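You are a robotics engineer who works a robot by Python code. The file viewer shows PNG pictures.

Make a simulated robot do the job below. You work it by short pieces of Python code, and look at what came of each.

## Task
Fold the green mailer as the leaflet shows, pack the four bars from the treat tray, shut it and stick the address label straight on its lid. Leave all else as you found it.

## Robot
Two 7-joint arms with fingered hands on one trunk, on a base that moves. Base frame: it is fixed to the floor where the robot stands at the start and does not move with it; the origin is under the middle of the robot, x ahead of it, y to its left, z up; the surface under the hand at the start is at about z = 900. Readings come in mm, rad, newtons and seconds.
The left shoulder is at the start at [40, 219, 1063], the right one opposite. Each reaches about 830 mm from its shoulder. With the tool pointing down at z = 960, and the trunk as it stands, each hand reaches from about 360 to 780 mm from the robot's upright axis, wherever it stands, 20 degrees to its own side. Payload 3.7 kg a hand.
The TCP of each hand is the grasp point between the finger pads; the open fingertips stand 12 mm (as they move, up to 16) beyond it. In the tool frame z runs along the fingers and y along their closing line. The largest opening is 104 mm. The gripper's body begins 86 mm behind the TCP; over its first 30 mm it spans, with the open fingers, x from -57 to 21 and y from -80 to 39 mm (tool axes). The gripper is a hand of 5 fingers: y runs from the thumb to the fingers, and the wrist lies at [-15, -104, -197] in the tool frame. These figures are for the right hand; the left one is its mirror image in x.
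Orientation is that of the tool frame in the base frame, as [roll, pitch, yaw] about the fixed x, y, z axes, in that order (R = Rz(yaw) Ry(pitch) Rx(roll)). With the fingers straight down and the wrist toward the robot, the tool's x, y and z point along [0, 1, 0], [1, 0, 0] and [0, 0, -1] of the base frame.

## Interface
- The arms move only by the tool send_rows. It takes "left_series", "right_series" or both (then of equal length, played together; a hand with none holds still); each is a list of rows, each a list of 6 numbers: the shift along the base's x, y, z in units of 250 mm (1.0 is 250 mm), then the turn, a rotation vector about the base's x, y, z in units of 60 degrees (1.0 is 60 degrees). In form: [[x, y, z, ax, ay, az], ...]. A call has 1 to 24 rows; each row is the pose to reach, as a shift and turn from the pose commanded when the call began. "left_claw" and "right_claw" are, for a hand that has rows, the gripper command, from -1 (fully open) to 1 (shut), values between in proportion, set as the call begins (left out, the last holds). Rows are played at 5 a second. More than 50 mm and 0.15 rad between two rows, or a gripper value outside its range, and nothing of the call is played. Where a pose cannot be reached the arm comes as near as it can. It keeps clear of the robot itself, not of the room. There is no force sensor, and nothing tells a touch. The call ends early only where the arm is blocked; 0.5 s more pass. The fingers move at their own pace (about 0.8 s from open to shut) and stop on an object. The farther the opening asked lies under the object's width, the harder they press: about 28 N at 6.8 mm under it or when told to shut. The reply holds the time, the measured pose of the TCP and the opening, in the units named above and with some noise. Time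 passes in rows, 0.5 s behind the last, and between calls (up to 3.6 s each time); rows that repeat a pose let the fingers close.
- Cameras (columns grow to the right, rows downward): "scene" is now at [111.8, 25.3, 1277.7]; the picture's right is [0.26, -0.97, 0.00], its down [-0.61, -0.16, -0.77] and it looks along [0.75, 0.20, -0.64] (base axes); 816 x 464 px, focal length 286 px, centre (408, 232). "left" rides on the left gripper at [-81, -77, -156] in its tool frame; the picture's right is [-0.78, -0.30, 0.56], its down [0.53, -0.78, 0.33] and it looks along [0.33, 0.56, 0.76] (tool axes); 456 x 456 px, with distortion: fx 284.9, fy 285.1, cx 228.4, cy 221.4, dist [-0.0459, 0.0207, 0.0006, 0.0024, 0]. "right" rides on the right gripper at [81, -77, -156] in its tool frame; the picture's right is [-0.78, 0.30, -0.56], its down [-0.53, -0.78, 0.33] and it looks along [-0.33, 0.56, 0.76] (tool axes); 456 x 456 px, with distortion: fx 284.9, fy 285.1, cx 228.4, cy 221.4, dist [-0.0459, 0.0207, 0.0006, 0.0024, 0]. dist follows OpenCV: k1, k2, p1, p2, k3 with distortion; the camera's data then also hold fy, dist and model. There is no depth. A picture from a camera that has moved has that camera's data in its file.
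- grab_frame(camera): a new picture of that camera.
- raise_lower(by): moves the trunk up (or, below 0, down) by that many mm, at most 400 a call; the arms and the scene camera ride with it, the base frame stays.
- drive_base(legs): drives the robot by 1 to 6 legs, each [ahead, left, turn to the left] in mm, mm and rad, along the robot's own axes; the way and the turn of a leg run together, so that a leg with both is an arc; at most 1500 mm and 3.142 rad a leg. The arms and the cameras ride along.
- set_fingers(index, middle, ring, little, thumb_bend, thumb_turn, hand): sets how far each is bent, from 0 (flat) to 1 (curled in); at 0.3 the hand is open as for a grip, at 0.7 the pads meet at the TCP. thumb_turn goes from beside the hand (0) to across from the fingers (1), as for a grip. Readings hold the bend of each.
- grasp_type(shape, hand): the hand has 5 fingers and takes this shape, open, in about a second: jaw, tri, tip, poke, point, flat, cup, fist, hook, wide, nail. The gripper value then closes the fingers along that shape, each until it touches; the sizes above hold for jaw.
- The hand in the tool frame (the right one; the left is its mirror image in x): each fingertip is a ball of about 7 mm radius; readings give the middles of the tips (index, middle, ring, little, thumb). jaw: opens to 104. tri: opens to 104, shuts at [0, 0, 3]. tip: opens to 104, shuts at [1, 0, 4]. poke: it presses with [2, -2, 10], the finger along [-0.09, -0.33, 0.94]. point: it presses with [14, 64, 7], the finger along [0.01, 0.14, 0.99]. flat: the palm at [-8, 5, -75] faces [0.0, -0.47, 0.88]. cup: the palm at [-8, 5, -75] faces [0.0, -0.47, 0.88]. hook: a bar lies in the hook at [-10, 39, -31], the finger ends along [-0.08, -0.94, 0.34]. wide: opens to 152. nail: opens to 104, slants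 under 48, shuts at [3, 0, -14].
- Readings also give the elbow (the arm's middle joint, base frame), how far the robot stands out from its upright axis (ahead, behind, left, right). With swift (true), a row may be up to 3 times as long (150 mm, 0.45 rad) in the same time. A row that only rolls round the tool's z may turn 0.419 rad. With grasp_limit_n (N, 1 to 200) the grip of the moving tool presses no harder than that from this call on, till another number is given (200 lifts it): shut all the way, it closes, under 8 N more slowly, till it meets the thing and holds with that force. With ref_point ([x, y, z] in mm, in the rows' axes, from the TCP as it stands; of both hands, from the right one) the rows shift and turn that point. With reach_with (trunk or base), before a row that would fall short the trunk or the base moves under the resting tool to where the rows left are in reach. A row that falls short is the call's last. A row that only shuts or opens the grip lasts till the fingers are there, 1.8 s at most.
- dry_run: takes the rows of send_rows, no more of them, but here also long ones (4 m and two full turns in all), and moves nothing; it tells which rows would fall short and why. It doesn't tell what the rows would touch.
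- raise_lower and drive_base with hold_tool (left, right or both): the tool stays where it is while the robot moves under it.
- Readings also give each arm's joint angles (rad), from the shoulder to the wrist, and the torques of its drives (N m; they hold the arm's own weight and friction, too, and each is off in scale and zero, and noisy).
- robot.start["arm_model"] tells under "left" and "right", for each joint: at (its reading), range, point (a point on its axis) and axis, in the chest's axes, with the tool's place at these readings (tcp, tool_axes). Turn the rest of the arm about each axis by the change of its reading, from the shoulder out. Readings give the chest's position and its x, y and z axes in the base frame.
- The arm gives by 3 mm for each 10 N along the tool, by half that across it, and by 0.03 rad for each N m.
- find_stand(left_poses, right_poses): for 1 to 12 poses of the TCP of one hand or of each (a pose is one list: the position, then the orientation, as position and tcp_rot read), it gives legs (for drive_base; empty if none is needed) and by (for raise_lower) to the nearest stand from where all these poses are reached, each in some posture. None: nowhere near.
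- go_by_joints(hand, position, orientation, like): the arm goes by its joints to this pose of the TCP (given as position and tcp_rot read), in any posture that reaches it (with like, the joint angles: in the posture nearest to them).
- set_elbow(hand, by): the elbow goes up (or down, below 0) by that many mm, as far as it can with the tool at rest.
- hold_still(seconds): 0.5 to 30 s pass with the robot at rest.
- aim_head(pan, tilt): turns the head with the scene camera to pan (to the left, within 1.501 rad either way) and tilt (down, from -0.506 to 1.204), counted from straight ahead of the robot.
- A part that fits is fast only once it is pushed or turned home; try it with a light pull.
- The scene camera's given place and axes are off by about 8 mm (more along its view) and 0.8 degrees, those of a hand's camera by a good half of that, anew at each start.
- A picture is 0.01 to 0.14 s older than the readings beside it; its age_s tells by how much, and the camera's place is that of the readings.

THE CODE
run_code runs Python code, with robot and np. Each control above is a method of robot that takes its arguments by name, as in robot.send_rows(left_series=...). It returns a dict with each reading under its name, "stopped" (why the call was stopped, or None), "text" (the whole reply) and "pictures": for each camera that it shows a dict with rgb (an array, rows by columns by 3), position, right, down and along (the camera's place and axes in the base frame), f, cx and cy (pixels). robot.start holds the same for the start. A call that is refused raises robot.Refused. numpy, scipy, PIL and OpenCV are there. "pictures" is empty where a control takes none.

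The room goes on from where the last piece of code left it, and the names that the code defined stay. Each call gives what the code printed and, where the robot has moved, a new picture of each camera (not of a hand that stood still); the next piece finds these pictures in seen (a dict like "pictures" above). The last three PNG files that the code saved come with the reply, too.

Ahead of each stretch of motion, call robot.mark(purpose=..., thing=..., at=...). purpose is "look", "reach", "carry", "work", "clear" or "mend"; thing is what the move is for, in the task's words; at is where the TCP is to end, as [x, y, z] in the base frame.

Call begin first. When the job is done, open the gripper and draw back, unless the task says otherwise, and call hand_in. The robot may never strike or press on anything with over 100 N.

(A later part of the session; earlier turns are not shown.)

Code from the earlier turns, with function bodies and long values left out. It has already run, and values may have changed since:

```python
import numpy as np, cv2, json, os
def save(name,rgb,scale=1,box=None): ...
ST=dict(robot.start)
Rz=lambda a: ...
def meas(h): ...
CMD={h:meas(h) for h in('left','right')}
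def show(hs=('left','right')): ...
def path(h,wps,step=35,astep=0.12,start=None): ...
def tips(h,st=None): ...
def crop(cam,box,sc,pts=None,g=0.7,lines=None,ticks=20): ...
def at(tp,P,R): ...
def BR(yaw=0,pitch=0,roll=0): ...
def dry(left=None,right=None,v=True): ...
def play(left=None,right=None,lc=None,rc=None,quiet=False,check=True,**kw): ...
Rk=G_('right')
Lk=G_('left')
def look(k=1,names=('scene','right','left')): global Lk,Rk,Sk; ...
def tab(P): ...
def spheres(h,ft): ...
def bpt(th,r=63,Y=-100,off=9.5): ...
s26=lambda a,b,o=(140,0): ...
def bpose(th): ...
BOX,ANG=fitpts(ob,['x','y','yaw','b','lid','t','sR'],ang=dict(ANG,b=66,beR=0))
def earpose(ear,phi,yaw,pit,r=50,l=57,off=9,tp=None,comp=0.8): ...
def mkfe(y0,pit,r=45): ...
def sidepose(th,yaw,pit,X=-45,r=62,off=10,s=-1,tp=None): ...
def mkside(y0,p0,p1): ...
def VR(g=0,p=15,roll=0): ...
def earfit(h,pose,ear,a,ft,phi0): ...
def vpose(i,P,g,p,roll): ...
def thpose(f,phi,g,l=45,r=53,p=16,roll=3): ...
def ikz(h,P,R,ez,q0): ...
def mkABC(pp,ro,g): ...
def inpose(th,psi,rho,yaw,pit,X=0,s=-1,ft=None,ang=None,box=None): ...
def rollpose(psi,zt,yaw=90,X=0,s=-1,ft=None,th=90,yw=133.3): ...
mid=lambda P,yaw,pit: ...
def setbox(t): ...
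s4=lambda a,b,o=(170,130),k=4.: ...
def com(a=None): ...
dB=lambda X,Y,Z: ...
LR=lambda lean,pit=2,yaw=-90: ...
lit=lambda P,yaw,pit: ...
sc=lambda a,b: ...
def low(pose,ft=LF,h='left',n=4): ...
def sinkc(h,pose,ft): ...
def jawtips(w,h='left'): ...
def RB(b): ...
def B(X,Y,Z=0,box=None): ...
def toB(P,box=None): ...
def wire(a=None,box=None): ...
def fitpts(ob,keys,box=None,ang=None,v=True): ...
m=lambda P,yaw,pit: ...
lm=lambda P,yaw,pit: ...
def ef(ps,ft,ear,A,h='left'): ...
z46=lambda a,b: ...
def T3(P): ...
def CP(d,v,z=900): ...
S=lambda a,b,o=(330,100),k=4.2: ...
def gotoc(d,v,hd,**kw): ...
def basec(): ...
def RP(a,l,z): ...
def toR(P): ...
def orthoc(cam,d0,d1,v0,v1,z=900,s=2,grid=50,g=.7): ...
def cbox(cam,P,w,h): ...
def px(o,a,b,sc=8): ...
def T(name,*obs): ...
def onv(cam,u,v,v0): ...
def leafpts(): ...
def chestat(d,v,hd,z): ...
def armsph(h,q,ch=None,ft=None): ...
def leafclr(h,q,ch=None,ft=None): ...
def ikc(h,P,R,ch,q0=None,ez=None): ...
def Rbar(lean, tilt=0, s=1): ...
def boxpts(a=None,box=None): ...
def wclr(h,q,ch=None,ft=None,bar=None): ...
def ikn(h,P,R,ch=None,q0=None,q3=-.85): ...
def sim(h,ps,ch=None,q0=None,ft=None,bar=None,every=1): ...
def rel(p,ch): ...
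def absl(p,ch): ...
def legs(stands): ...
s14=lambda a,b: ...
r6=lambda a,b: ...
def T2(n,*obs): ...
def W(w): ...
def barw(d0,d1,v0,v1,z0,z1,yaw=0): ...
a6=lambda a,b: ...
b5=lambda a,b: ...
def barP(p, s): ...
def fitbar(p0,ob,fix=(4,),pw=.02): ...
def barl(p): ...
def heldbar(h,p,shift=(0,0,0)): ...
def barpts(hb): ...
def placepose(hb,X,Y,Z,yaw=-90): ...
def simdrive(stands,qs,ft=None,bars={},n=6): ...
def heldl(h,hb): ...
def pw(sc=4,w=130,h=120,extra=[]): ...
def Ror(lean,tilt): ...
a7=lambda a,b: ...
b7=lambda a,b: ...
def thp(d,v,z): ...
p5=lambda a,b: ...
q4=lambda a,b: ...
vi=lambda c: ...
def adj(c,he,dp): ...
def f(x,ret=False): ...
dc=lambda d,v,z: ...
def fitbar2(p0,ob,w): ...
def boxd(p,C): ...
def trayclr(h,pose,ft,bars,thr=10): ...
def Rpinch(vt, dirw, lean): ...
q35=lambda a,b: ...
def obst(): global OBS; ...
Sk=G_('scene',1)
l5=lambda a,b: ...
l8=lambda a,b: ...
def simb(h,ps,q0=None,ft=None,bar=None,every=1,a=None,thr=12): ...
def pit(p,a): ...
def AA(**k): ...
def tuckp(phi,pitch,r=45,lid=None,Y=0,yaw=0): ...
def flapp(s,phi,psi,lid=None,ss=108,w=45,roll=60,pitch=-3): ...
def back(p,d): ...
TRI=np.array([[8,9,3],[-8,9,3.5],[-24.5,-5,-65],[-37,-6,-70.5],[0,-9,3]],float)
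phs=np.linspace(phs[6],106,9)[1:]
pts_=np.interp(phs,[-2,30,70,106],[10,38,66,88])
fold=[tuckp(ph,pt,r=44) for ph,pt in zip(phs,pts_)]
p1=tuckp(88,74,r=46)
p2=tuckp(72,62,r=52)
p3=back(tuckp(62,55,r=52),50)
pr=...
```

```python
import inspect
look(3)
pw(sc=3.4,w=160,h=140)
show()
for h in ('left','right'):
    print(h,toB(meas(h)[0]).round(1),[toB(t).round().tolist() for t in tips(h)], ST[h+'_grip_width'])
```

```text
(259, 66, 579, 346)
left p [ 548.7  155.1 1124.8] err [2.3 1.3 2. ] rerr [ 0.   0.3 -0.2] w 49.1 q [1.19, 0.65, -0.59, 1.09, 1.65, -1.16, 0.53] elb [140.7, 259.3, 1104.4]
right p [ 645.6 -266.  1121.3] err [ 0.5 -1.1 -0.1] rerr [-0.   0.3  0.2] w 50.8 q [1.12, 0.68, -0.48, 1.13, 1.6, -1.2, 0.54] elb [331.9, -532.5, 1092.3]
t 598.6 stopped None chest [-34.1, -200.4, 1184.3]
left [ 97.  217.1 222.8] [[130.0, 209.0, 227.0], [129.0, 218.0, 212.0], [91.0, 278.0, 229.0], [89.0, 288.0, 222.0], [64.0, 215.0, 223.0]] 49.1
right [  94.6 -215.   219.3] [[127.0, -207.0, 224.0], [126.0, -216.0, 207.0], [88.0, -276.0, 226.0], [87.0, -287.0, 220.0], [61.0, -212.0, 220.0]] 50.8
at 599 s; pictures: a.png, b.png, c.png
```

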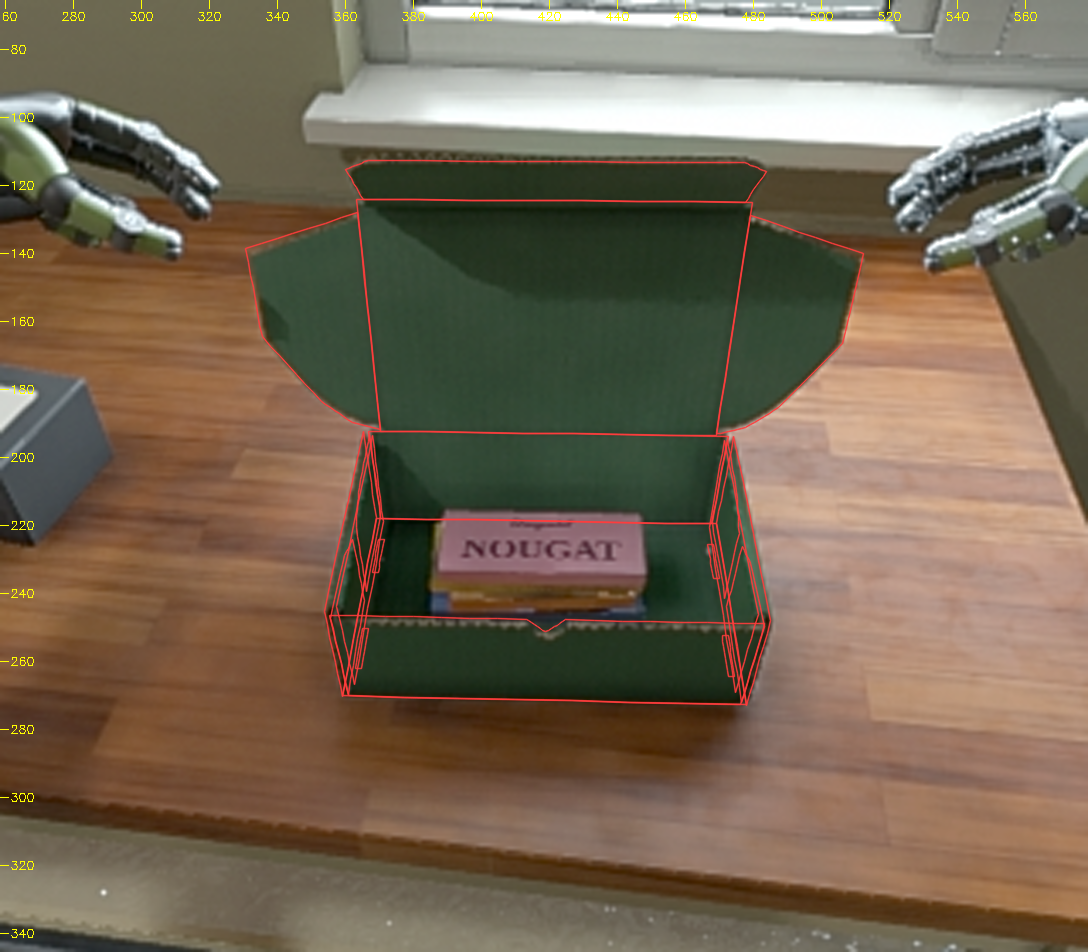

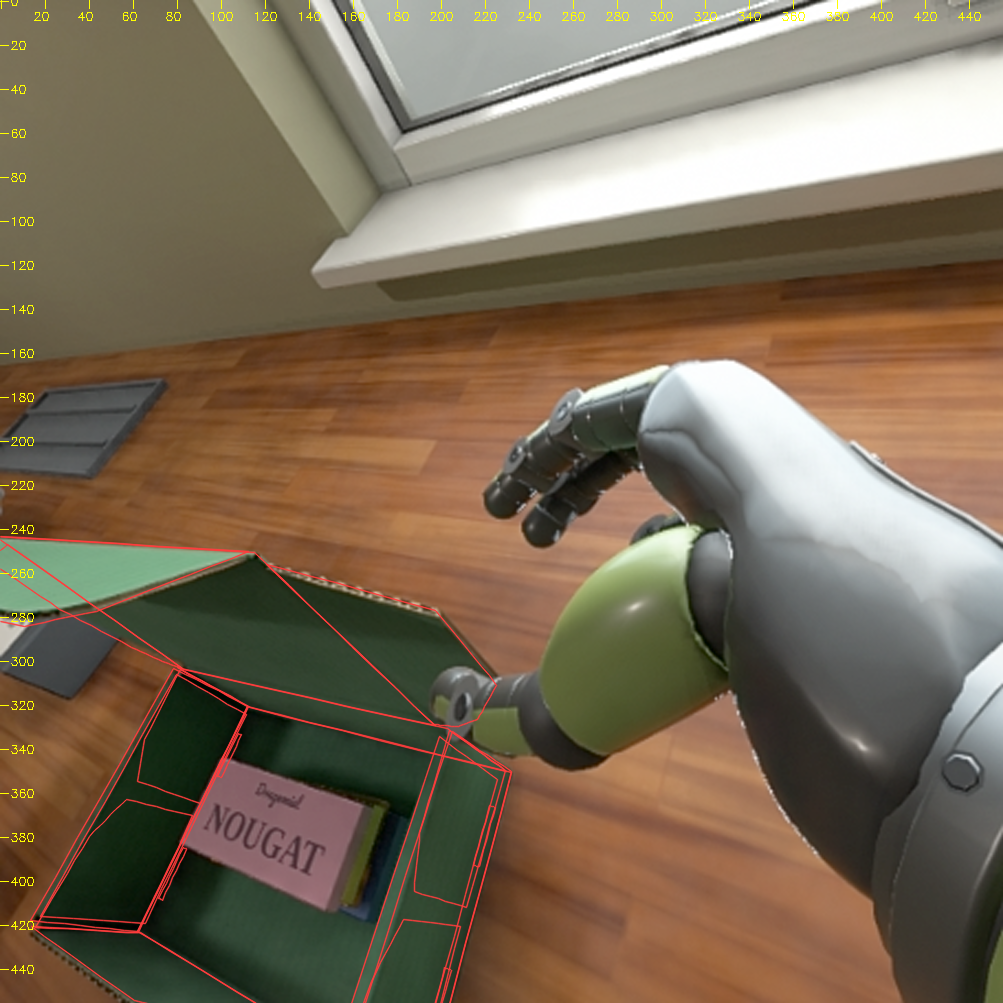

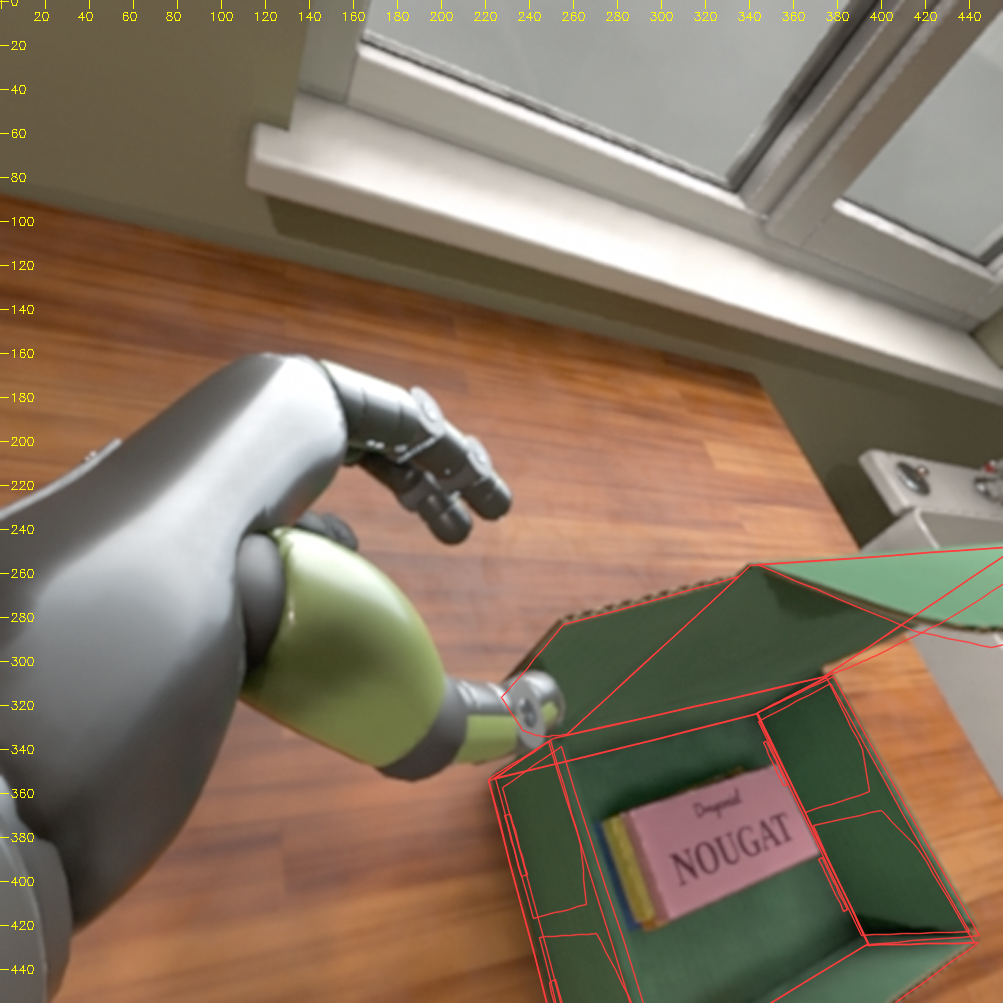

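```python
TRIL=TRI*[-1,1,1]
sched=[(0,0),(20,20),(40,37),(60,48),(80,53),(97,55)]
for h,s,ft in(('left',1,TRIL),('right',-1,TRI)):
    q=None;print(h)
    for phi,psi in sched:
        q=simb(h,[flapp(s,phi,psi)],q,ft,None,1,AA(lfL=phi,lfR=phi),10)
    for lid in(10,25,40,50,55):
        q=simb(h,[flapp(s,97,55,lid=lid)],q,ft,None,1,AA(lfL=97,lfR=97,lid=lid),10)
for lid in(-5,25,50):
    pl,pr=flapp(1,97,55,lid=lid),flapp(-1,97,55,lid=lid)
    Nl,Cl,rl=spheres('left',TRIL);Nr,Cr,rr=spheres('right',TRI)
    Wl=pl[0]+Cl@pl[1].T;Wr=pr[0]+Cr@pr[1].T
    D=np.linalg.norm(Wl[:,None]-Wr[None],axis=2)-rl[:,None]-rr[None]
    i,j=np.unravel_index(D.argmin(),D.shape);print(lid,D.min(),Nl[i],Nr[j],toB(pl[0]+pl[1]@[15,-104,-197]).round())
```

```text
left
[ 93. 160. 188.] e0 m1.07(2) sw522 q5,6=1.7,-0.9 elb [-278.  414.  196.]  | thumb/lfL:0 index/lfL:0 middle/lfL:1
[ 77. 157. 190.] e0 m0.86(4) sw444 q5,6=1.1,-0.8 elb [-309.  442.  182.]  | thumb/lfL:0 index/lfL:0 middle/lfL:1
[ 62. 149. 191.] e0 m0.63(4) sw392 q5,6=0.6,-1.1 elb [-306.  432.  168.]  | index/lfL:0 thumb/lfL:0 middle/lfL:1
[ 52. 137. 192.] e0 m0.55(4) sw372 q5,6=0.3,-1.4 elb [-289.  404.  154.]  | index/lfL:-0 thumb/lfL:0 middle/lfL:1
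[ 47. 122. 193.] e0 m0.50(6) sw368 q5,6=0.2,-1.5 elb [-276.  377.  143.]  | thumb/lfL:-3 index/lfL:-2 middle/lfL:1
[ 46. 109. 193.] e0 m0.43(6) sw372 q5,6=0.2,-1.6 elb [-268.  357.  136.]  | thumb/lfL:-8 index/lfL:-4 middle/lfL:0
[ 18. 109. 181.] e0 m0.38(6) sw345 q5,6=0.1,-1.6 elb [-281.  363.  122.]  | thumb/lfL:-9 index/lfL:-4 middle/lfL:1 thenar/lfL:10
[ -5. 109. 161.] e0 m0.35(4) sw324 q5,6=0.1,-1.7 elb [-297.  366.  104.]  | thumb/lfL:-7 index/lfL:-4 middle/lfL:1
[-23. 109. 137.] e0 m0.30(4) sw310 q5,6=-0.0,-1.6 elb [-316.  368.   83.]  | thumb/lfL:-7 index/lfL:-4 middle/lfL:1
[-32. 109. 118.] e0 m0.29(4) sw306 q5,6=-0.1,-1.6 elb [-332.  368.   68.]  | thumb/lfL:-6 index/lfL:-4 middle/lfL:1 thenar/t:9
[-34. 109. 108.] e0 m0.29(4) sw306 q5,6=-0.1,-1.6 elb [-340.  367.   61.]  | thumb/lfL:-6 index/lfL:-4 middle/lfL:1 thenar/t:6
right
[  93. -160.  188.] e0 m1.08(6) sw517 q5,6=1.7,-0.9 elb [-278. -414.  196.]  | thumb/lfR:0 index/lfR:0 middle/lfR:1
[  77. -157.  190.] e0 m0.84(4) sw438 q5,6=1.1,-0.8 elb [-311. -444.  188.]  | thumb/lfR:0 index/lfR:0 middle/lfR:1
[  62. -149.  191.] e0 m0.60(4) sw385 q5,6=0.6,-1.1 elb [-307. -435.  175.]  | index/lfR:0 thumb/lfR:0 middle/lfR:1
[  52. -137.  192.] e0 m0.51(4) sw363 q5,6=0.4,-1.4 elb [-288. -408.  161.]  | index/lfR:-0 thumb/lfR:0 middle/lfR:1
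[  47. -122.  193.] e0 m0.50(4) sw359 q5,6=0.3,-1.5 elb [-274. -382.  150.]  | thumb/lfR:-3 index/lfR:-2 middle/lfR:1
[  46. -109.  193.] e0 m0.43(6) sw362 q5,6=0.2,-1.6 elb [-265. -362.  142.]  | thumb/lfR:-8 index/lfR:-4 middle/lfR:0
[  18. -109.  181.] e0 m0.38(6) sw335 q5,6=0.2,-1.6 elb [-277. -368.  129.]  | thumb/lfR:-9 index/lfR:-4 middle/lfR:1 thenar/lfR:10
[  -5. -109.  161.] e0 m0.32(4) sw314 q5,6=0.1,-1.7 elb [-293. -373.  112.]  | thumb/lfR:-7 index/lfR:-4 middle/lfR:1
[ -23. -109.  137.] e0 m0.26(4) sw300 q5,6=0.0,-1.6 elb [-312. -375.   92.]  | thumb/lfR:-7 index/lfR:-4 middle/lfR:1
[ -32. -109.  118.] e0 m0.25(4) sw297 q5,6=-0.1,-1.6 elb [-326. -375.   78.]  | thumb/lfR:-6 index/lfR:-4 middle/lfR:1 thenar/t:9
[ -34. -109.  108.] e0 m0.25(4) sw297 q5,6=-0.1,-1.6 elb [-334. -375.   72.]  | thumb/lfR:-6 index/lfR:-4 middle/lfR:1 thenar/t:6
-5 154.20199558018336 cam cam [-157.  129.  284.]
25 154.2019955801833 cam cam [-208.  129.  252.]
50 154.2019955801833 cam cam [-234.  129.  209.]
at 599 s; pictures: none, as the robot has not moved
```

```python
FW=47
gl,gr=flapp(1,0,0,w=FW),flapp(-1,0,0,w=FW)
robot.mark(purpose='reach',thing="side flaps of the mailer's lid",at=gr[0].tolist())
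play(left=path('left',[(gl[0],gl[1],22)]),right=path('right',[(gr[0],gr[1],22)]),lc=W(30),rc=W(30),quiet=True)
play(left=[gl]*4,right=[gr]*4,lc=1,rc=1,grasp_limit_n=10)
for h in ('left','right'):
    print(h,toB(meas(h)[0]).round(1),[toB(t).round().tolist() for t in tips(h)], ST[h+'_grip_width'])
look(2);pw(sc=3.4,w=160,h=140)
```

```text
left p [ 558.3  102.9 1092. ] err [1.1 2.3 1.6] rerr [ 0.   0.3 -0.2] w 0.0 q [1.1, 0.6, -0.62, 1.21, 1.57, -1.05, 0.62] elb [143.0, 243.0, 1074.7]
right p [ 634.6 -217.6 1090.3] err [ 2.9 -2.6 -0.1] rerr [-0.1  0.3 -0. ] w 0.5 q [1.04, 0.63, -0.51, 1.24, 1.52, -1.1, 0.63] elb [328.7, -521.2, 1067.0]
t 602.8 stopped None chest [-34.0, -202.3, 1184.2]
left [ 94.4 164.1 190. ] [[100.0, 155.0, 195.0], [100.0, 166.0, 180.0], [89.0, 232.0, 200.0], [89.0, 242.0, 194.0], [87.0, 161.0, 189.0]] 0.0
right [  95.  -165.3  188.3] [[99.0, -157.0, 194.0], [99.0, -169.0, 179.0], [88.0, -233.0, 199.0], [89.0, -243.0, 192.0], [85.0, -164.0, 188.0]] 0.5
(259, 66, 579, 346)
at 603 s; pictures: scene, right, left, a.png, b.png, c.png
```

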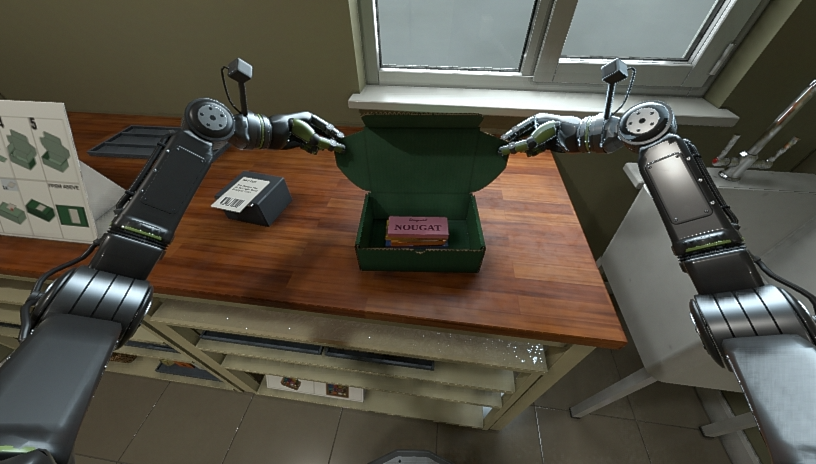

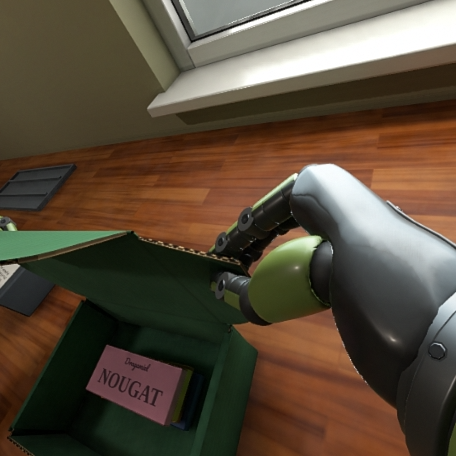

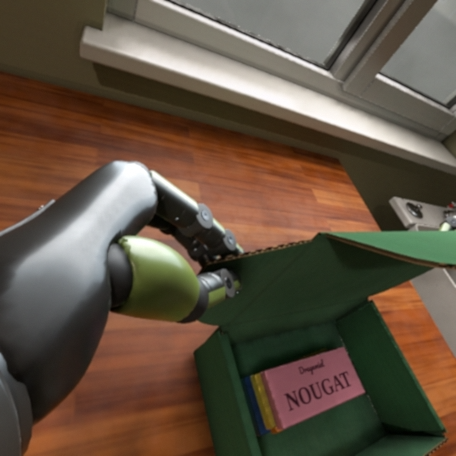

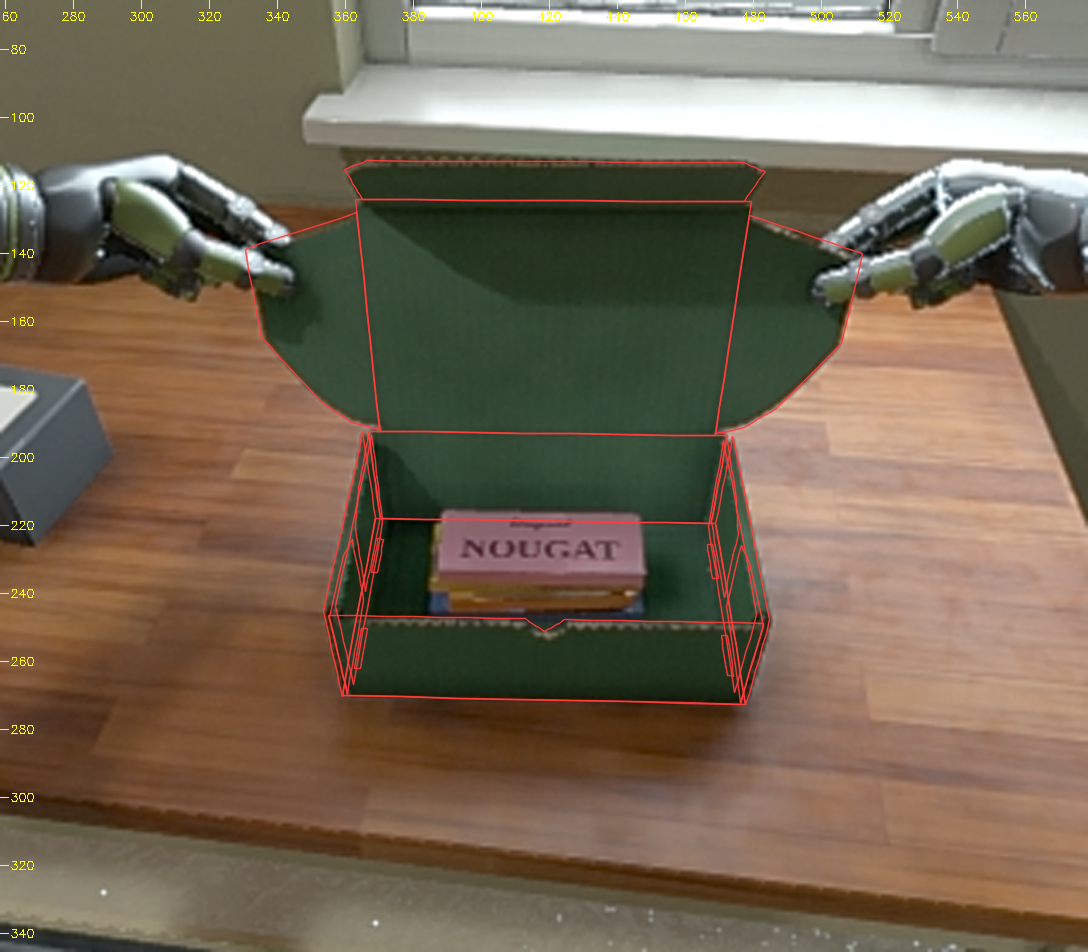

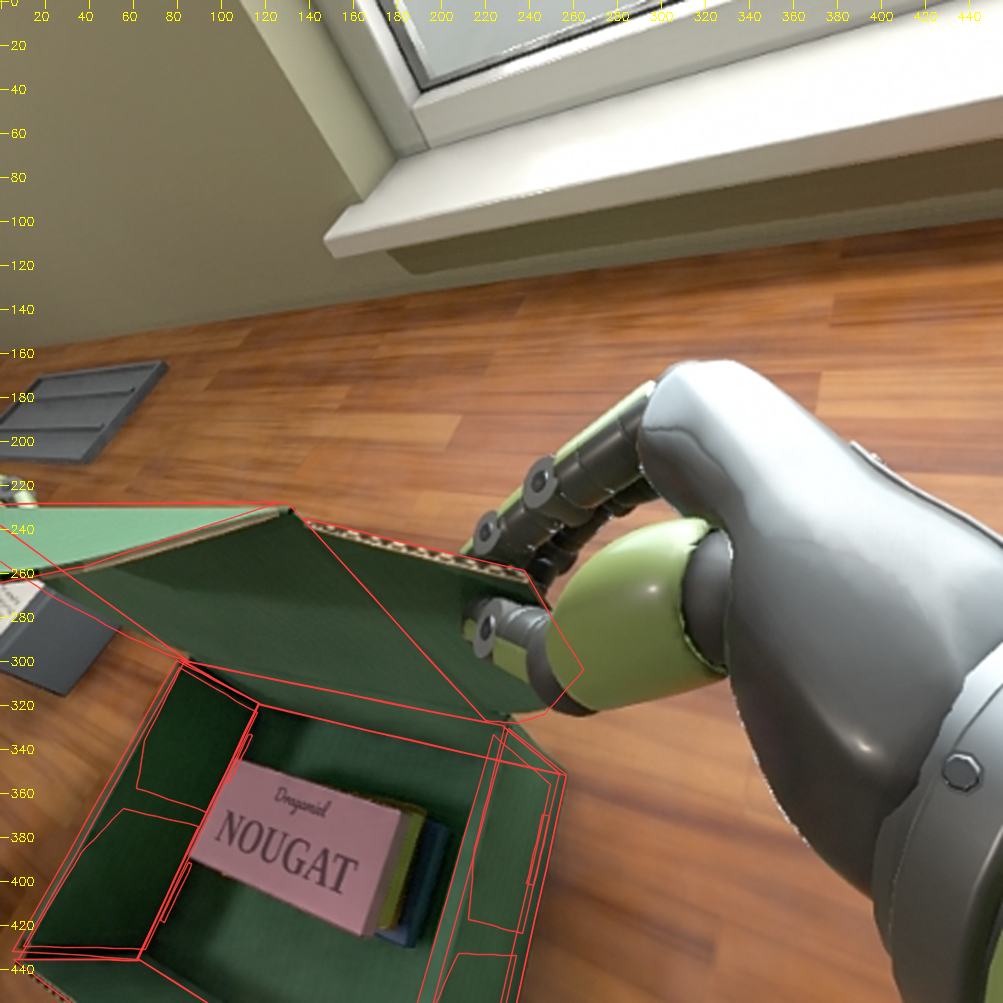

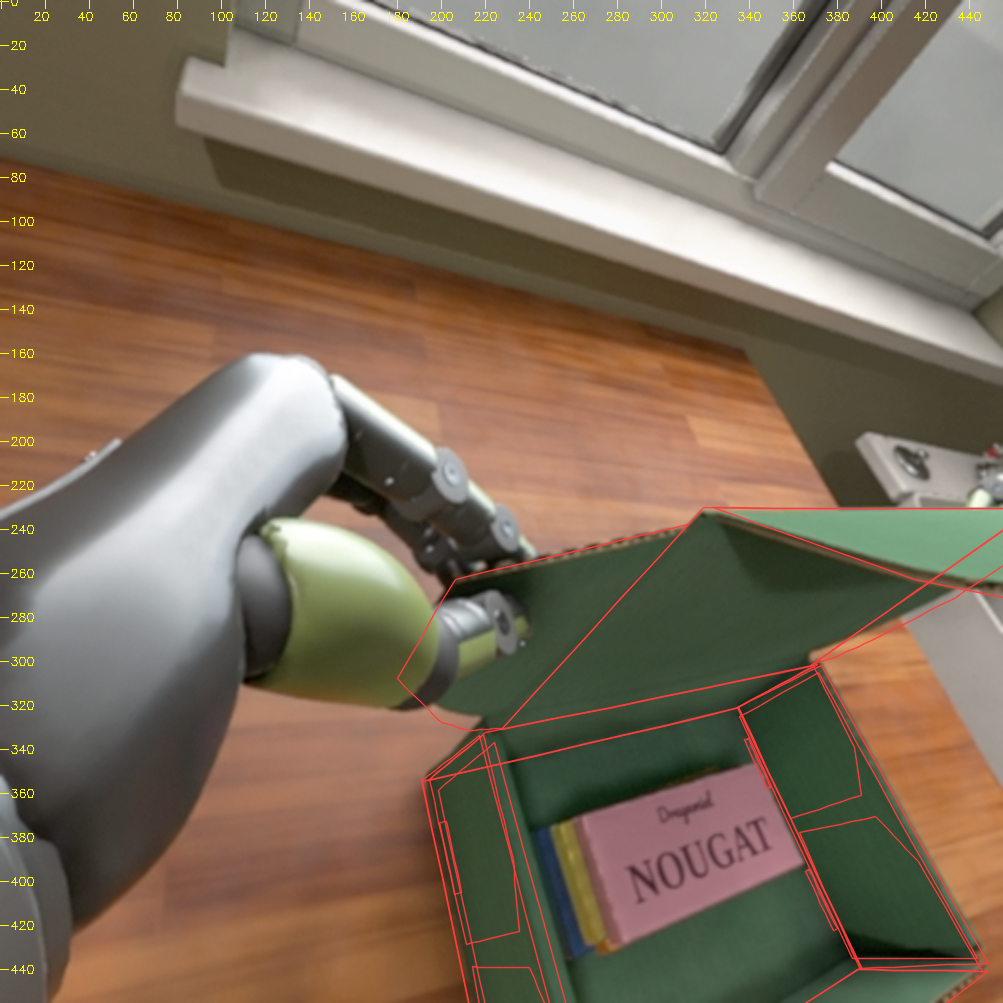

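```python
FW=49
ph=np.array([0,20,40,60,80,97]);ps_=np.array([0,20,37,48,53.5,56])
phis=np.linspace(0,97,15)[1:]
def fl(s,phi,lid=None,w=None,dpsi=0): return flapp(s,phi,np.interp(phi,ph,ps_)+dpsi,lid=lid,w=np.interp(phi,[0,30],[47,FW]) if w is None else w)
PL=[fl(1,p) for p in phis];PR=[fl(-1,p) for p in phis]
robot.mark(purpose='work',thing="side flaps of the mailer's lid",at=PR[-1][0].tolist())
play(left=PL,right=PR)
for h in ('left','right'):
    print(h,toB(meas(h)[0]).round(1),[toB(t).round().tolist() for t in tips(h)], ST[h+'_grip_width'])
ANG.update(lfL=97,lfR=97)
look(2);pw(sc=3.4,w=160,h=140)
```

```text
left p [ 520.1   46.3 1097.9] err [-0.3 10.   2.4] rerr [ 0.  -0.   1.5] w 0.0 q [0.99, 0.45, -0.83, 1.98, 0.13, -1.62, 2.23] elb [156.4, 207.2, 1037.1]
right p [ 572.5 -181.9 1096.6] err [ 2.4 -7.9  1.1] rerr [ 0.  -0.5 -1.5] w 0.7 q [0.9, 0.47, -0.73, 2.02, 0.09, -1.63, 2.17] elb [315.4, -476.6, 1019.3]
t 606.1 stopped None chest [-34.4, -201.3, 1185.1]
left [ 44.2 117.8 195.9] [[57.0, 120.0, 200.0], [45.0, 124.0, 187.0], [-17.0, 152.0, 208.0], [-27.0, 156.0, 199.0], [43.0, 109.0, 196.0]] 0.0
right [  42.8 -116.3  194.6] [[55.0, -119.0, 199.0], [42.0, -121.0, 185.0], [-18.0, -151.0, 206.0], [-27.0, -154.0, 198.0], [40.0, -105.0, 196.0]] 0.7
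(259, 66, 579, 346)
at 606 s; pictures: scene, right, left, a.png, b.png, c.png
```

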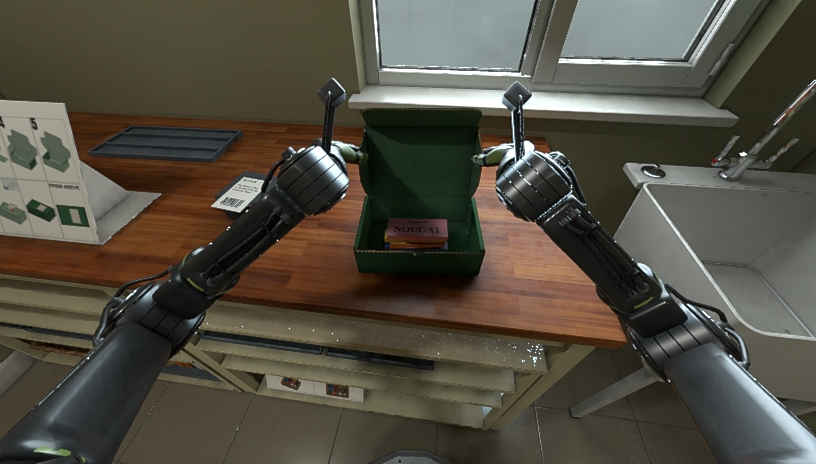

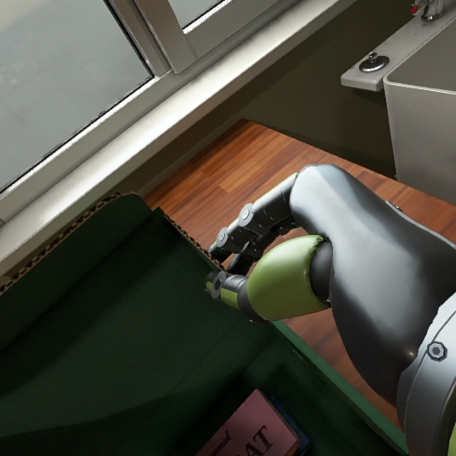

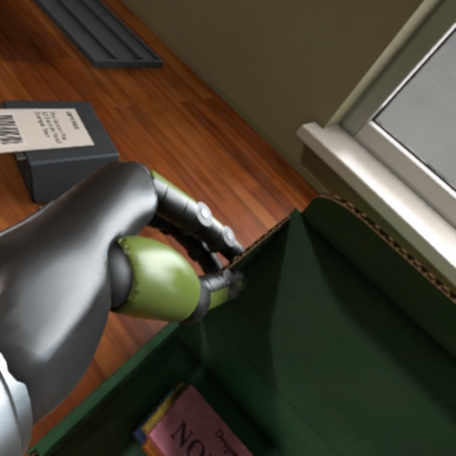

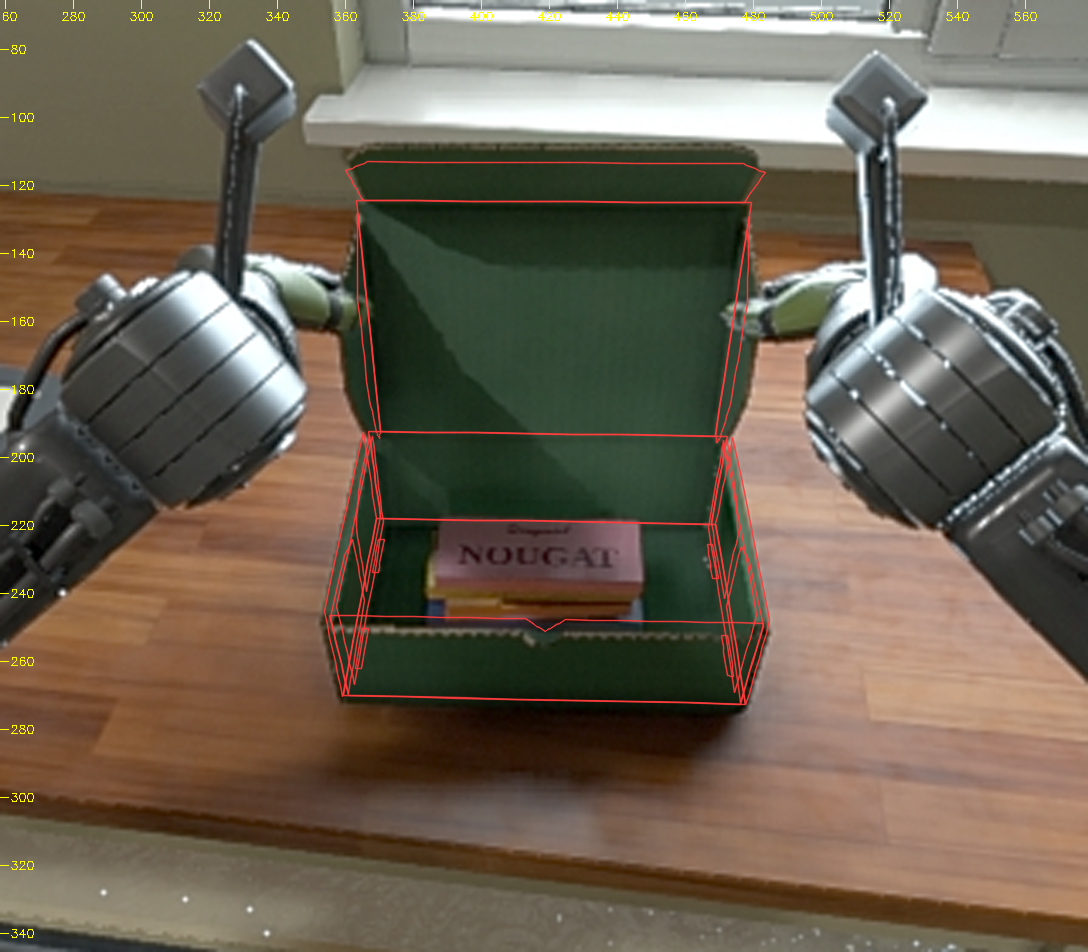

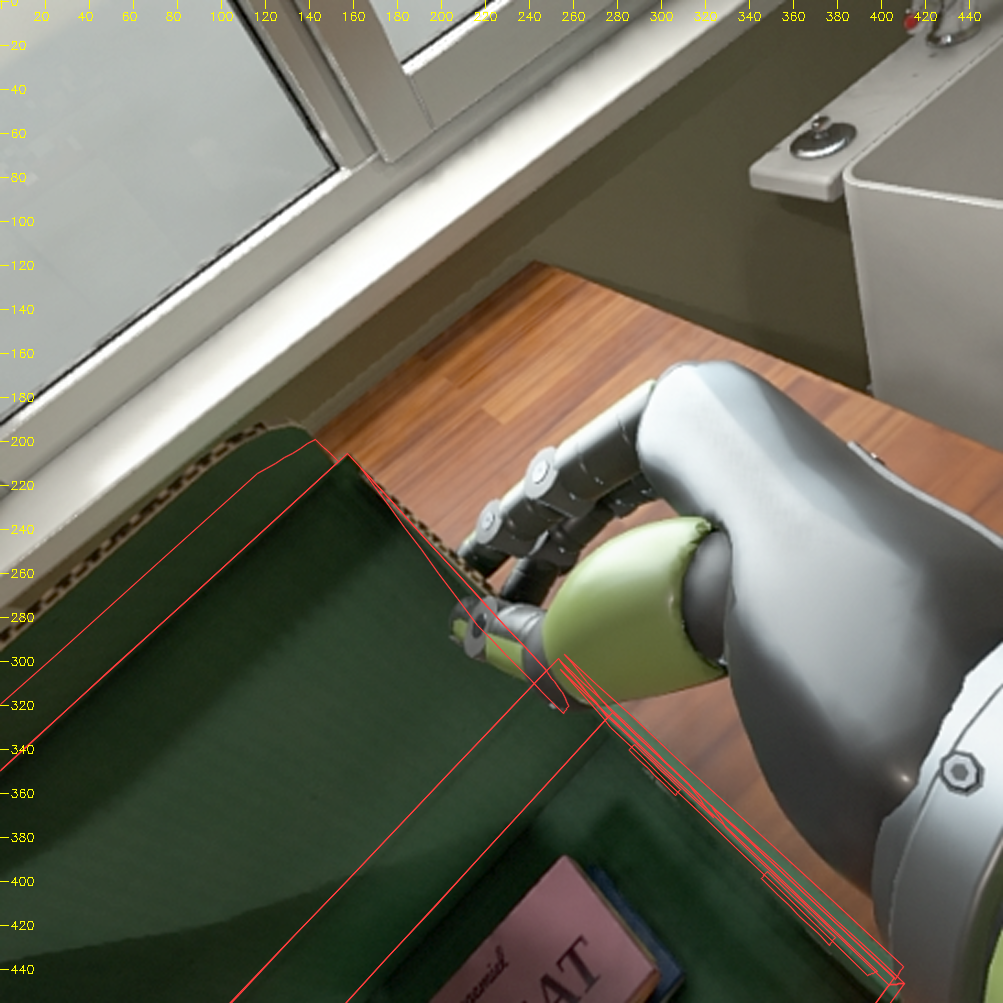

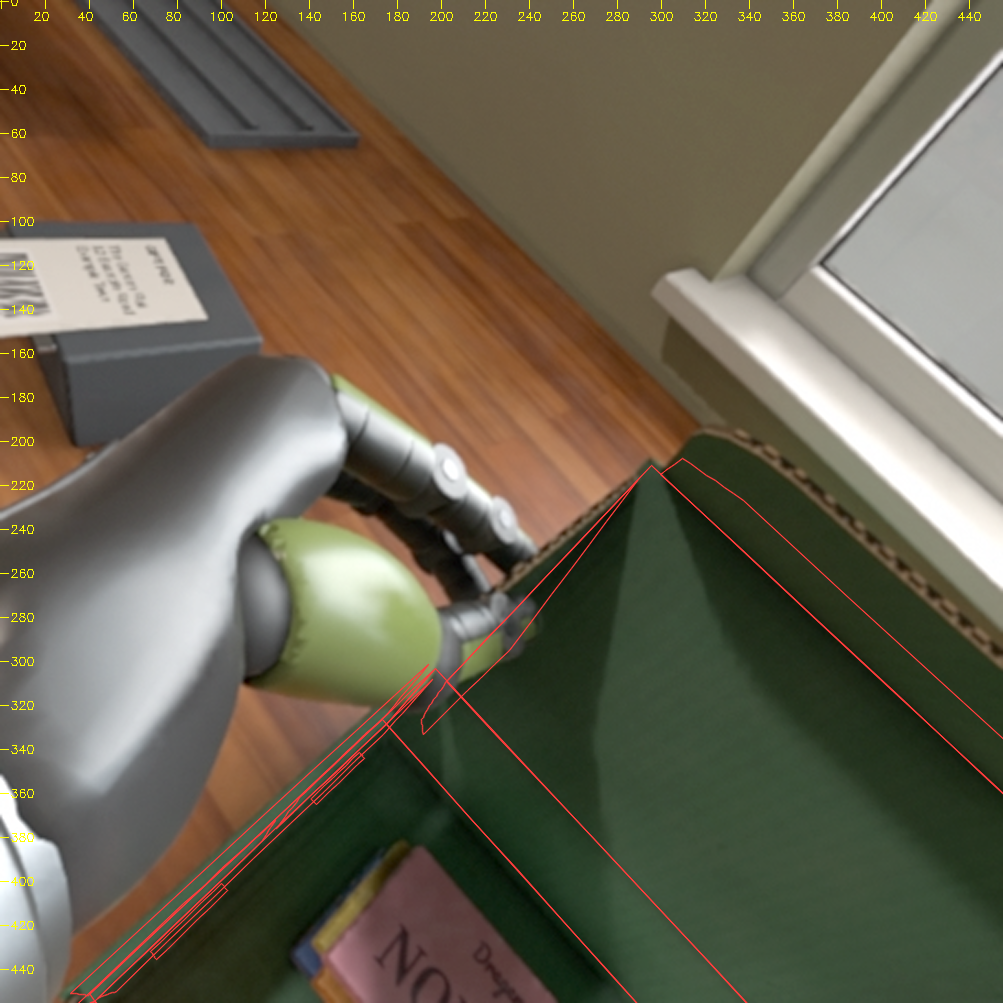

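```python
look(4)
SC,LC_,RC_=Sk,Lk,Rk
save('a.png',crop(Sk,(345,175,500,285),7))
save('b.png',crop(Sk,(335,95,500,205),7))
```

```text
at 606 s; pictures: a.png, b.png
```

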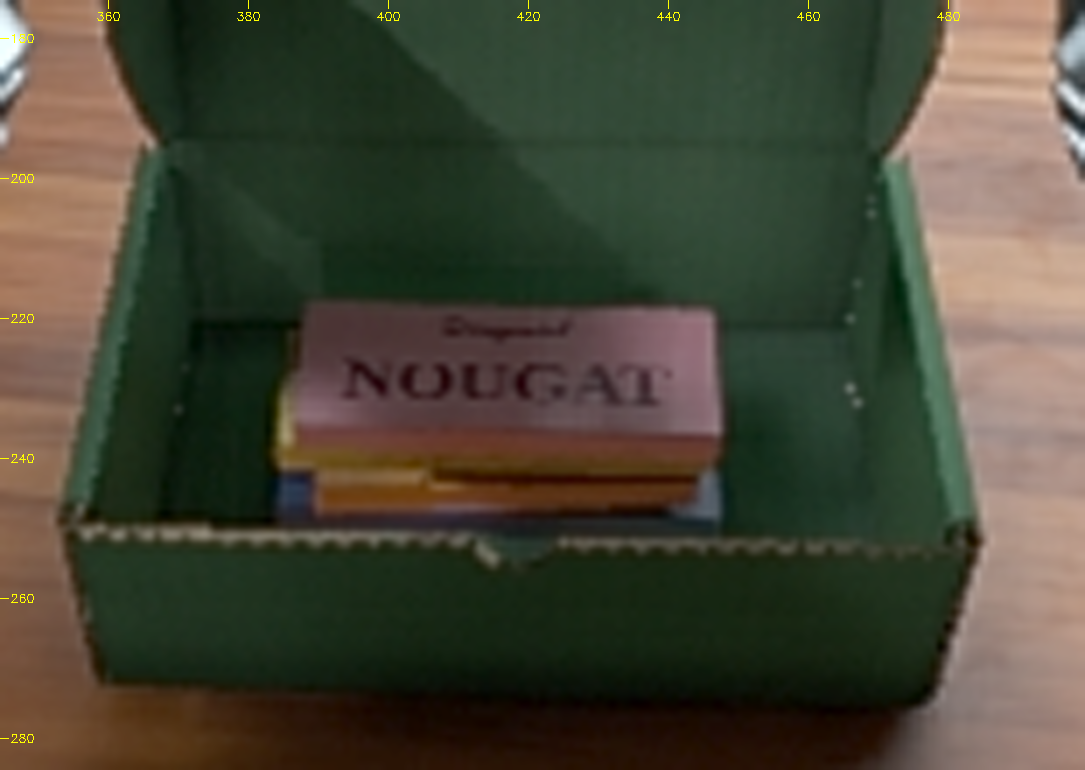

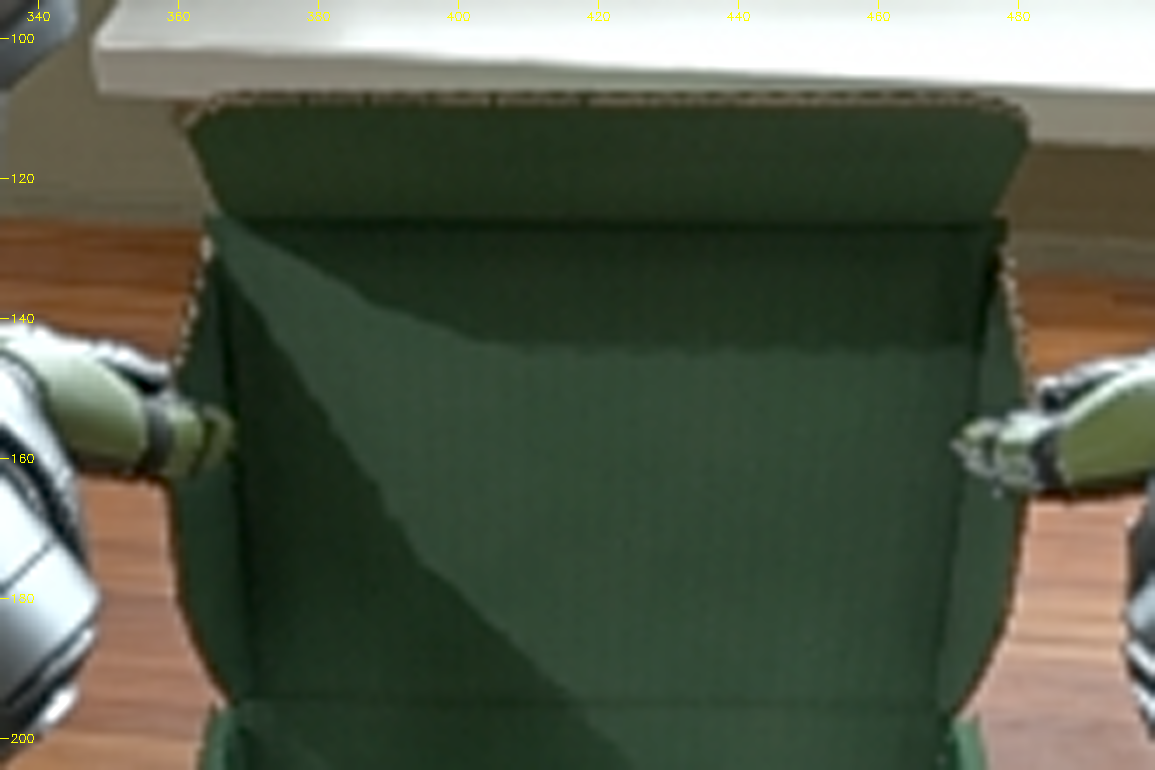

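```python
oa=(345,175);ob_=(335,95)
A_=lambda a,b:px(oa,a,b,7);B_=lambda a,b:px(ob_,a,b,7)
ob=[(SC,'f',-159,120.5,A_(75,531)),(SC,'f',-159,-120.5,A_(968,552)),(SC,'floor',-81,124,A_(100,681)),(SC,'floor',-81,-124,A_(932,703)),
(SC,'lid',159.5,112.5,A_(172,142)),(SC,'lid',159.5,-112.5,A_(878,150)),(SC,'floor',80,116,A_(192,322)),(SC,'floor',80,-116,A_(866,330)),
(SC,'lid',314.5,112.5,B_(207,217)),(SC,'lid',314.5,-112.5,B_(1005,224)),(SC,'t',384,93,B_(228,97)),(SC,'t',384,-93,B_(985,100)),
(SC,'lfL',228,181.5,B_(176,580)),(SC,'lfR',228,-181.5,B_(1020,585)),(SC,'f',-148,0,A_(512,568))]
b1,a1=fitpts(ob,['x','y','yaw','lid','t','lfL','lfR'])
b2,a2=fitpts(ob,['x','y','z','pit','yaw','lid','t','lfL','lfR'])
print(toB(b1['c']),toB(b2['c']))
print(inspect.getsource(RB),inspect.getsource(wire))
```

```text
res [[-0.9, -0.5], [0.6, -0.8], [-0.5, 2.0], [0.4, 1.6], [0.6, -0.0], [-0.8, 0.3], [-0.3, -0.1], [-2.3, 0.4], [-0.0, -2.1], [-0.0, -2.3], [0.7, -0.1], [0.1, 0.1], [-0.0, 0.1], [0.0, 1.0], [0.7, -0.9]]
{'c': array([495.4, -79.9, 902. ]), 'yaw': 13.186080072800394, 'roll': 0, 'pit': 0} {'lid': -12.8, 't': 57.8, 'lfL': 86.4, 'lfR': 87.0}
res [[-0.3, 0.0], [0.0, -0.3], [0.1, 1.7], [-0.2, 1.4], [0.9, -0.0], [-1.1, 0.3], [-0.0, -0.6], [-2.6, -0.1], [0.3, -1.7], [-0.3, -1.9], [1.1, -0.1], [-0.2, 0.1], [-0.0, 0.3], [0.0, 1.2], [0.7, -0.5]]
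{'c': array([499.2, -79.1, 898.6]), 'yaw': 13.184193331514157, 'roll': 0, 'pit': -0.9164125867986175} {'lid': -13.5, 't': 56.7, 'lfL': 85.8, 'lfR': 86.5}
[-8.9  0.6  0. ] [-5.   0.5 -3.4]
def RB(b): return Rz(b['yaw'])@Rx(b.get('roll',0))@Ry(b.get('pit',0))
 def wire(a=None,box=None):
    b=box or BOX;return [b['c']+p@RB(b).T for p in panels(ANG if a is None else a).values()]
at 606 s; pictures: none, as the robot has not moved
```

```python
BOX['c']=B(-7,0.5,0);BOX['yaw']=13.2
ANG.update(lid=-12,t=55,lfL=87,lfR=87)
C0={h:CMD[h] for h in('left','right')}
HG=np.array([81.4,0,79.5])
def arc(h,D,inw=8,dr=3,pf=0.3,dpsi=0):
    s=1 if h=='left' else -1
    p,R=C0[h];P=toB(p+R@[0,0,3])-HG;Y=P[1];r=np.hypot(P[0],P[2]);al=np.arctan2(P[2],P[0])+np.radians(D)
    k=min(1,D/14);r-=dr*min(1,D/6)
    Pn=HG+[r*np.cos(al),Y-s*inw*k,r*np.sin(al)]
    Rn=pit((p,Rz(s*dpsi*k)@R),pf*D)[1]
    return at([0,0,3],B(*Pn),Rn)
def act(h,p,o=8): return (p[0]+dB(0,o if h=='left' else -o,0),p[1])
for pf in(0.0,0.3):
  for h in('left','right'):
    q=None;print(h,pf)
    for D in(0,15,30,45,55,61,65):
        q=simb(h,[act(h,arc(h,D,pf=pf))],q,None,None,1,AA(lfL=95,lfR=95,lid=-12+D),14)
```

```text
left 0.0
[ 49. 116. 193.] e0 m0.42(6) sw367 q5,6=0.2,-1.6 elb [-266.  360.  136.]  | thumb/lfL:-8 index/lfL:1 middle/lfL:6
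[ 22. 108. 179.] e0 m0.36(6) sw344 q5,6=0.1,-1.6 elb [-275.  358.  120.]  | index/lfL:-7 thumb/lfL:-4 middle/lfL:-2
[ -1. 108. 161.] e0 m0.33(6) sw323 q5,6=0.0,-1.7 elb [-291.  361.  102.]  | index/lfL:-7 thumb/lfL:-6 middle/lfL:-2 thenar/lfL:10
[-19. 108. 138.] e0 m0.30(4) sw309 q5,6=-0.0,-1.7 elb [-310.  362.   81.]  | index/lfL:-7 thumb/lfL:-7 middle/lfL:-2 thenar/lfL:9
[-27. 108. 120.] e0 m0.28(4) sw305 q5,6=-0.1,-1.6 elb [-325.  362.   67.]  | index/lfL:-7 thumb/lfL:-6 middle/lfL:-2 thenar/lfL:9
[-31. 108. 108.] e0 m0.28(4) sw305 q5,6=-0.1,-1.6 elb [-335.  362.   59.]  | index/lfL:-7 thumb/lfL:-6 middle/lfL:-1 thenar/lfL:9 middle/iL:12 middle/sL:14
[-32. 108. 101.] e0 m0.28(4) sw305 q5,6=-0.2,-1.6 elb [-341.  361.   54.]  | index/lfL:-7 thumb/lfL:-6 middle/lfL:-1 middle/iL:4 middle/sL:6 thenar/lfL:9 middle/feL:10 thenar/t:14
right 0.0
[  49. -116.  193.] e0 m0.41(6) sw358 q5,6=0.2,-1.6 elb [-261. -364.  138.]  | thumb/lfR:-9 index/lfR:2 middle/lfR:6
[  23. -108.  179.] e0 m0.35(6) sw334 q5,6=0.1,-1.7 elb [-270. -365.  125.]  | index/lfR:-6 thumb/lfR:-3 middle/lfR:-2
[  -1. -108.  161.] e0 m0.31(4) sw313 q5,6=0.1,-1.7 elb [-285. -369.  109.]  | index/lfR:-6 thumb/lfR:-4 middle/lfR:-2 thenar/lfR:12
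[ -19. -108.  138.] e0 m0.26(4) sw299 q5,6=-0.0,-1.7 elb [-303. -371.   90.]  | index/lfR:-6 thumb/lfR:-5 middle/lfR:-2 thenar/lfR:10
[ -27. -108.  120.] e0 m0.25(4) sw295 q5,6=-0.1,-1.6 elb [-318. -371.   76.]  | index/lfR:-6 thumb/lfR:-5 middle/lfR:-2 thenar/lfR:11
[ -31. -108.  109.] e0 m0.25(4) sw295 q5,6=-0.1,-1.6 elb [-327. -371.   68.]  | index/lfR:-6 thumb/lfR:-5 middle/lfR:-2 thenar/lfR:11 middle/iR:12 middle/sR:14
[ -32. -108.  101.] e0 m0.25(4) sw296 q5,6=-0.1,-1.6 elb [-333. -371.   63.]  | index/lfR:-6 thumb/lfR:-4 middle/lfR:-2 middle/iR:5 middle/sR:6 middle/feR:10 thenar/lfR:10 thenar/t:14
left 0.3
[ 49. 116. 193.] e0 m0.42(6) sw367 q5,6=0.2,-1.6 elb [-266.  360.  136.]  | thumb/lfL:-8 index/lfL:1 middle/lfL:6
[ 22. 108. 179.] e0 m0.41(4) sw338 q5,6=-0.0,-1.6 elb [-285.  359.  107.]  | index/lfL:-7 thumb/lfL:-4 middle/lfL:-2
[ -1. 108. 161.] e0 m0.33(4) sw316 q5,6=-0.2,-1.5 elb [-314.  362.   77.]  | index/lfL:-7 thumb/lfL:-4 middle/lfL:-2 thenar/lfL:13
[-19. 108. 137.] e0 m0.29(4) sw308 q5,6=-0.4,-1.4 elb [-350.  363.   49.]  | index/lfL:-7 thumb/lfL:-6 middle/lfL:-2 thenar/lfL:10
[-28. 108. 119.] e0 m0.30(4) sw310 q5,6=-0.5,-1.3 elb [-376.  362.   32.]  | index/lfL:-7 thumb/lfL:-6 middle/lfL:-2 thenar/lfL:9
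[-31. 108. 108.] e0 m0.32(4) sw315 q5,6=-0.6,-1.3 elb [-391.  361.   24.]  | index/lfL:-7 thumb/lfL:-7 middle/lfL:-2 thenar/lfL:8 middle/iL:12 littleP/sL:13 middle/sL:13 little/sL:14
[-33. 108. 100.] e0 m0.34(4) sw320 q5,6=-0.7,-1.2 elb [-400.  360.   20.]  | index/lfL:-7 thumb/lfL:-7 middle/lfL:-2 middle/iL:4 middle/sL:6 thenar/lfL:9 middle/feL:10 littleP/sL:13 little/sL:14
right 0.3
[  49. -116.  193.] e0 m0.41(6) sw358 q5,6=0.2,-1.6 elb [-261. -364.  138.]  | thumb/lfR:-9 index/lfR:2 middle/lfR:6
[  23. -108.  179.] e0 m0.38(4) sw329 q5,6=0.0,-1.6 elb [-279. -367.  114.]  | index/lfR:-6 thumb/lfR:-3 middle/lfR:-2
[  -1. -108.  161.] e0 m0.29(4) sw307 q5,6=-0.2,-1.5 elb [-307. -371.   86.]  | index/lfR:-6 thumb/lfR:-3 middle/lfR:-2
[ -19. -108.  137.] e0 m0.26(4) sw298 q5,6=-0.4,-1.5 elb [-342. -372.   58.]  | index/lfR:-6 thumb/lfR:-4 middle/lfR:-2 thenar/lfR:11
[ -28. -108.  119.] e0 m0.27(4) sw301 q5,6=-0.5,-1.4 elb [-367. -372.   41.]  | index/lfR:-6 thumb/lfR:-5 middle/lfR:-2 thenar/lfR:10
[ -31. -108.  108.] e0 m0.29(4) sw306 q5,6=-0.6,-1.3 elb [-382. -371.   33.]  | index/lfR:-6 thumb/lfR:-5 middle/lfR:-2 thenar/lfR:10 middle/iR:12 middle/sR:13
[ -33. -108.  100.] e0 m0.31(4) sw311 q5,6=-0.6,-1.3 elb [-391. -370.   28.]  | index/lfR:-6 thumb/lfR:-5 middle/lfR:-2 middle/iR:4 middle/sR:6 middle/feR:10 thenar/lfR:10
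at 606 s; pictures: none, as the robot has not moved
```

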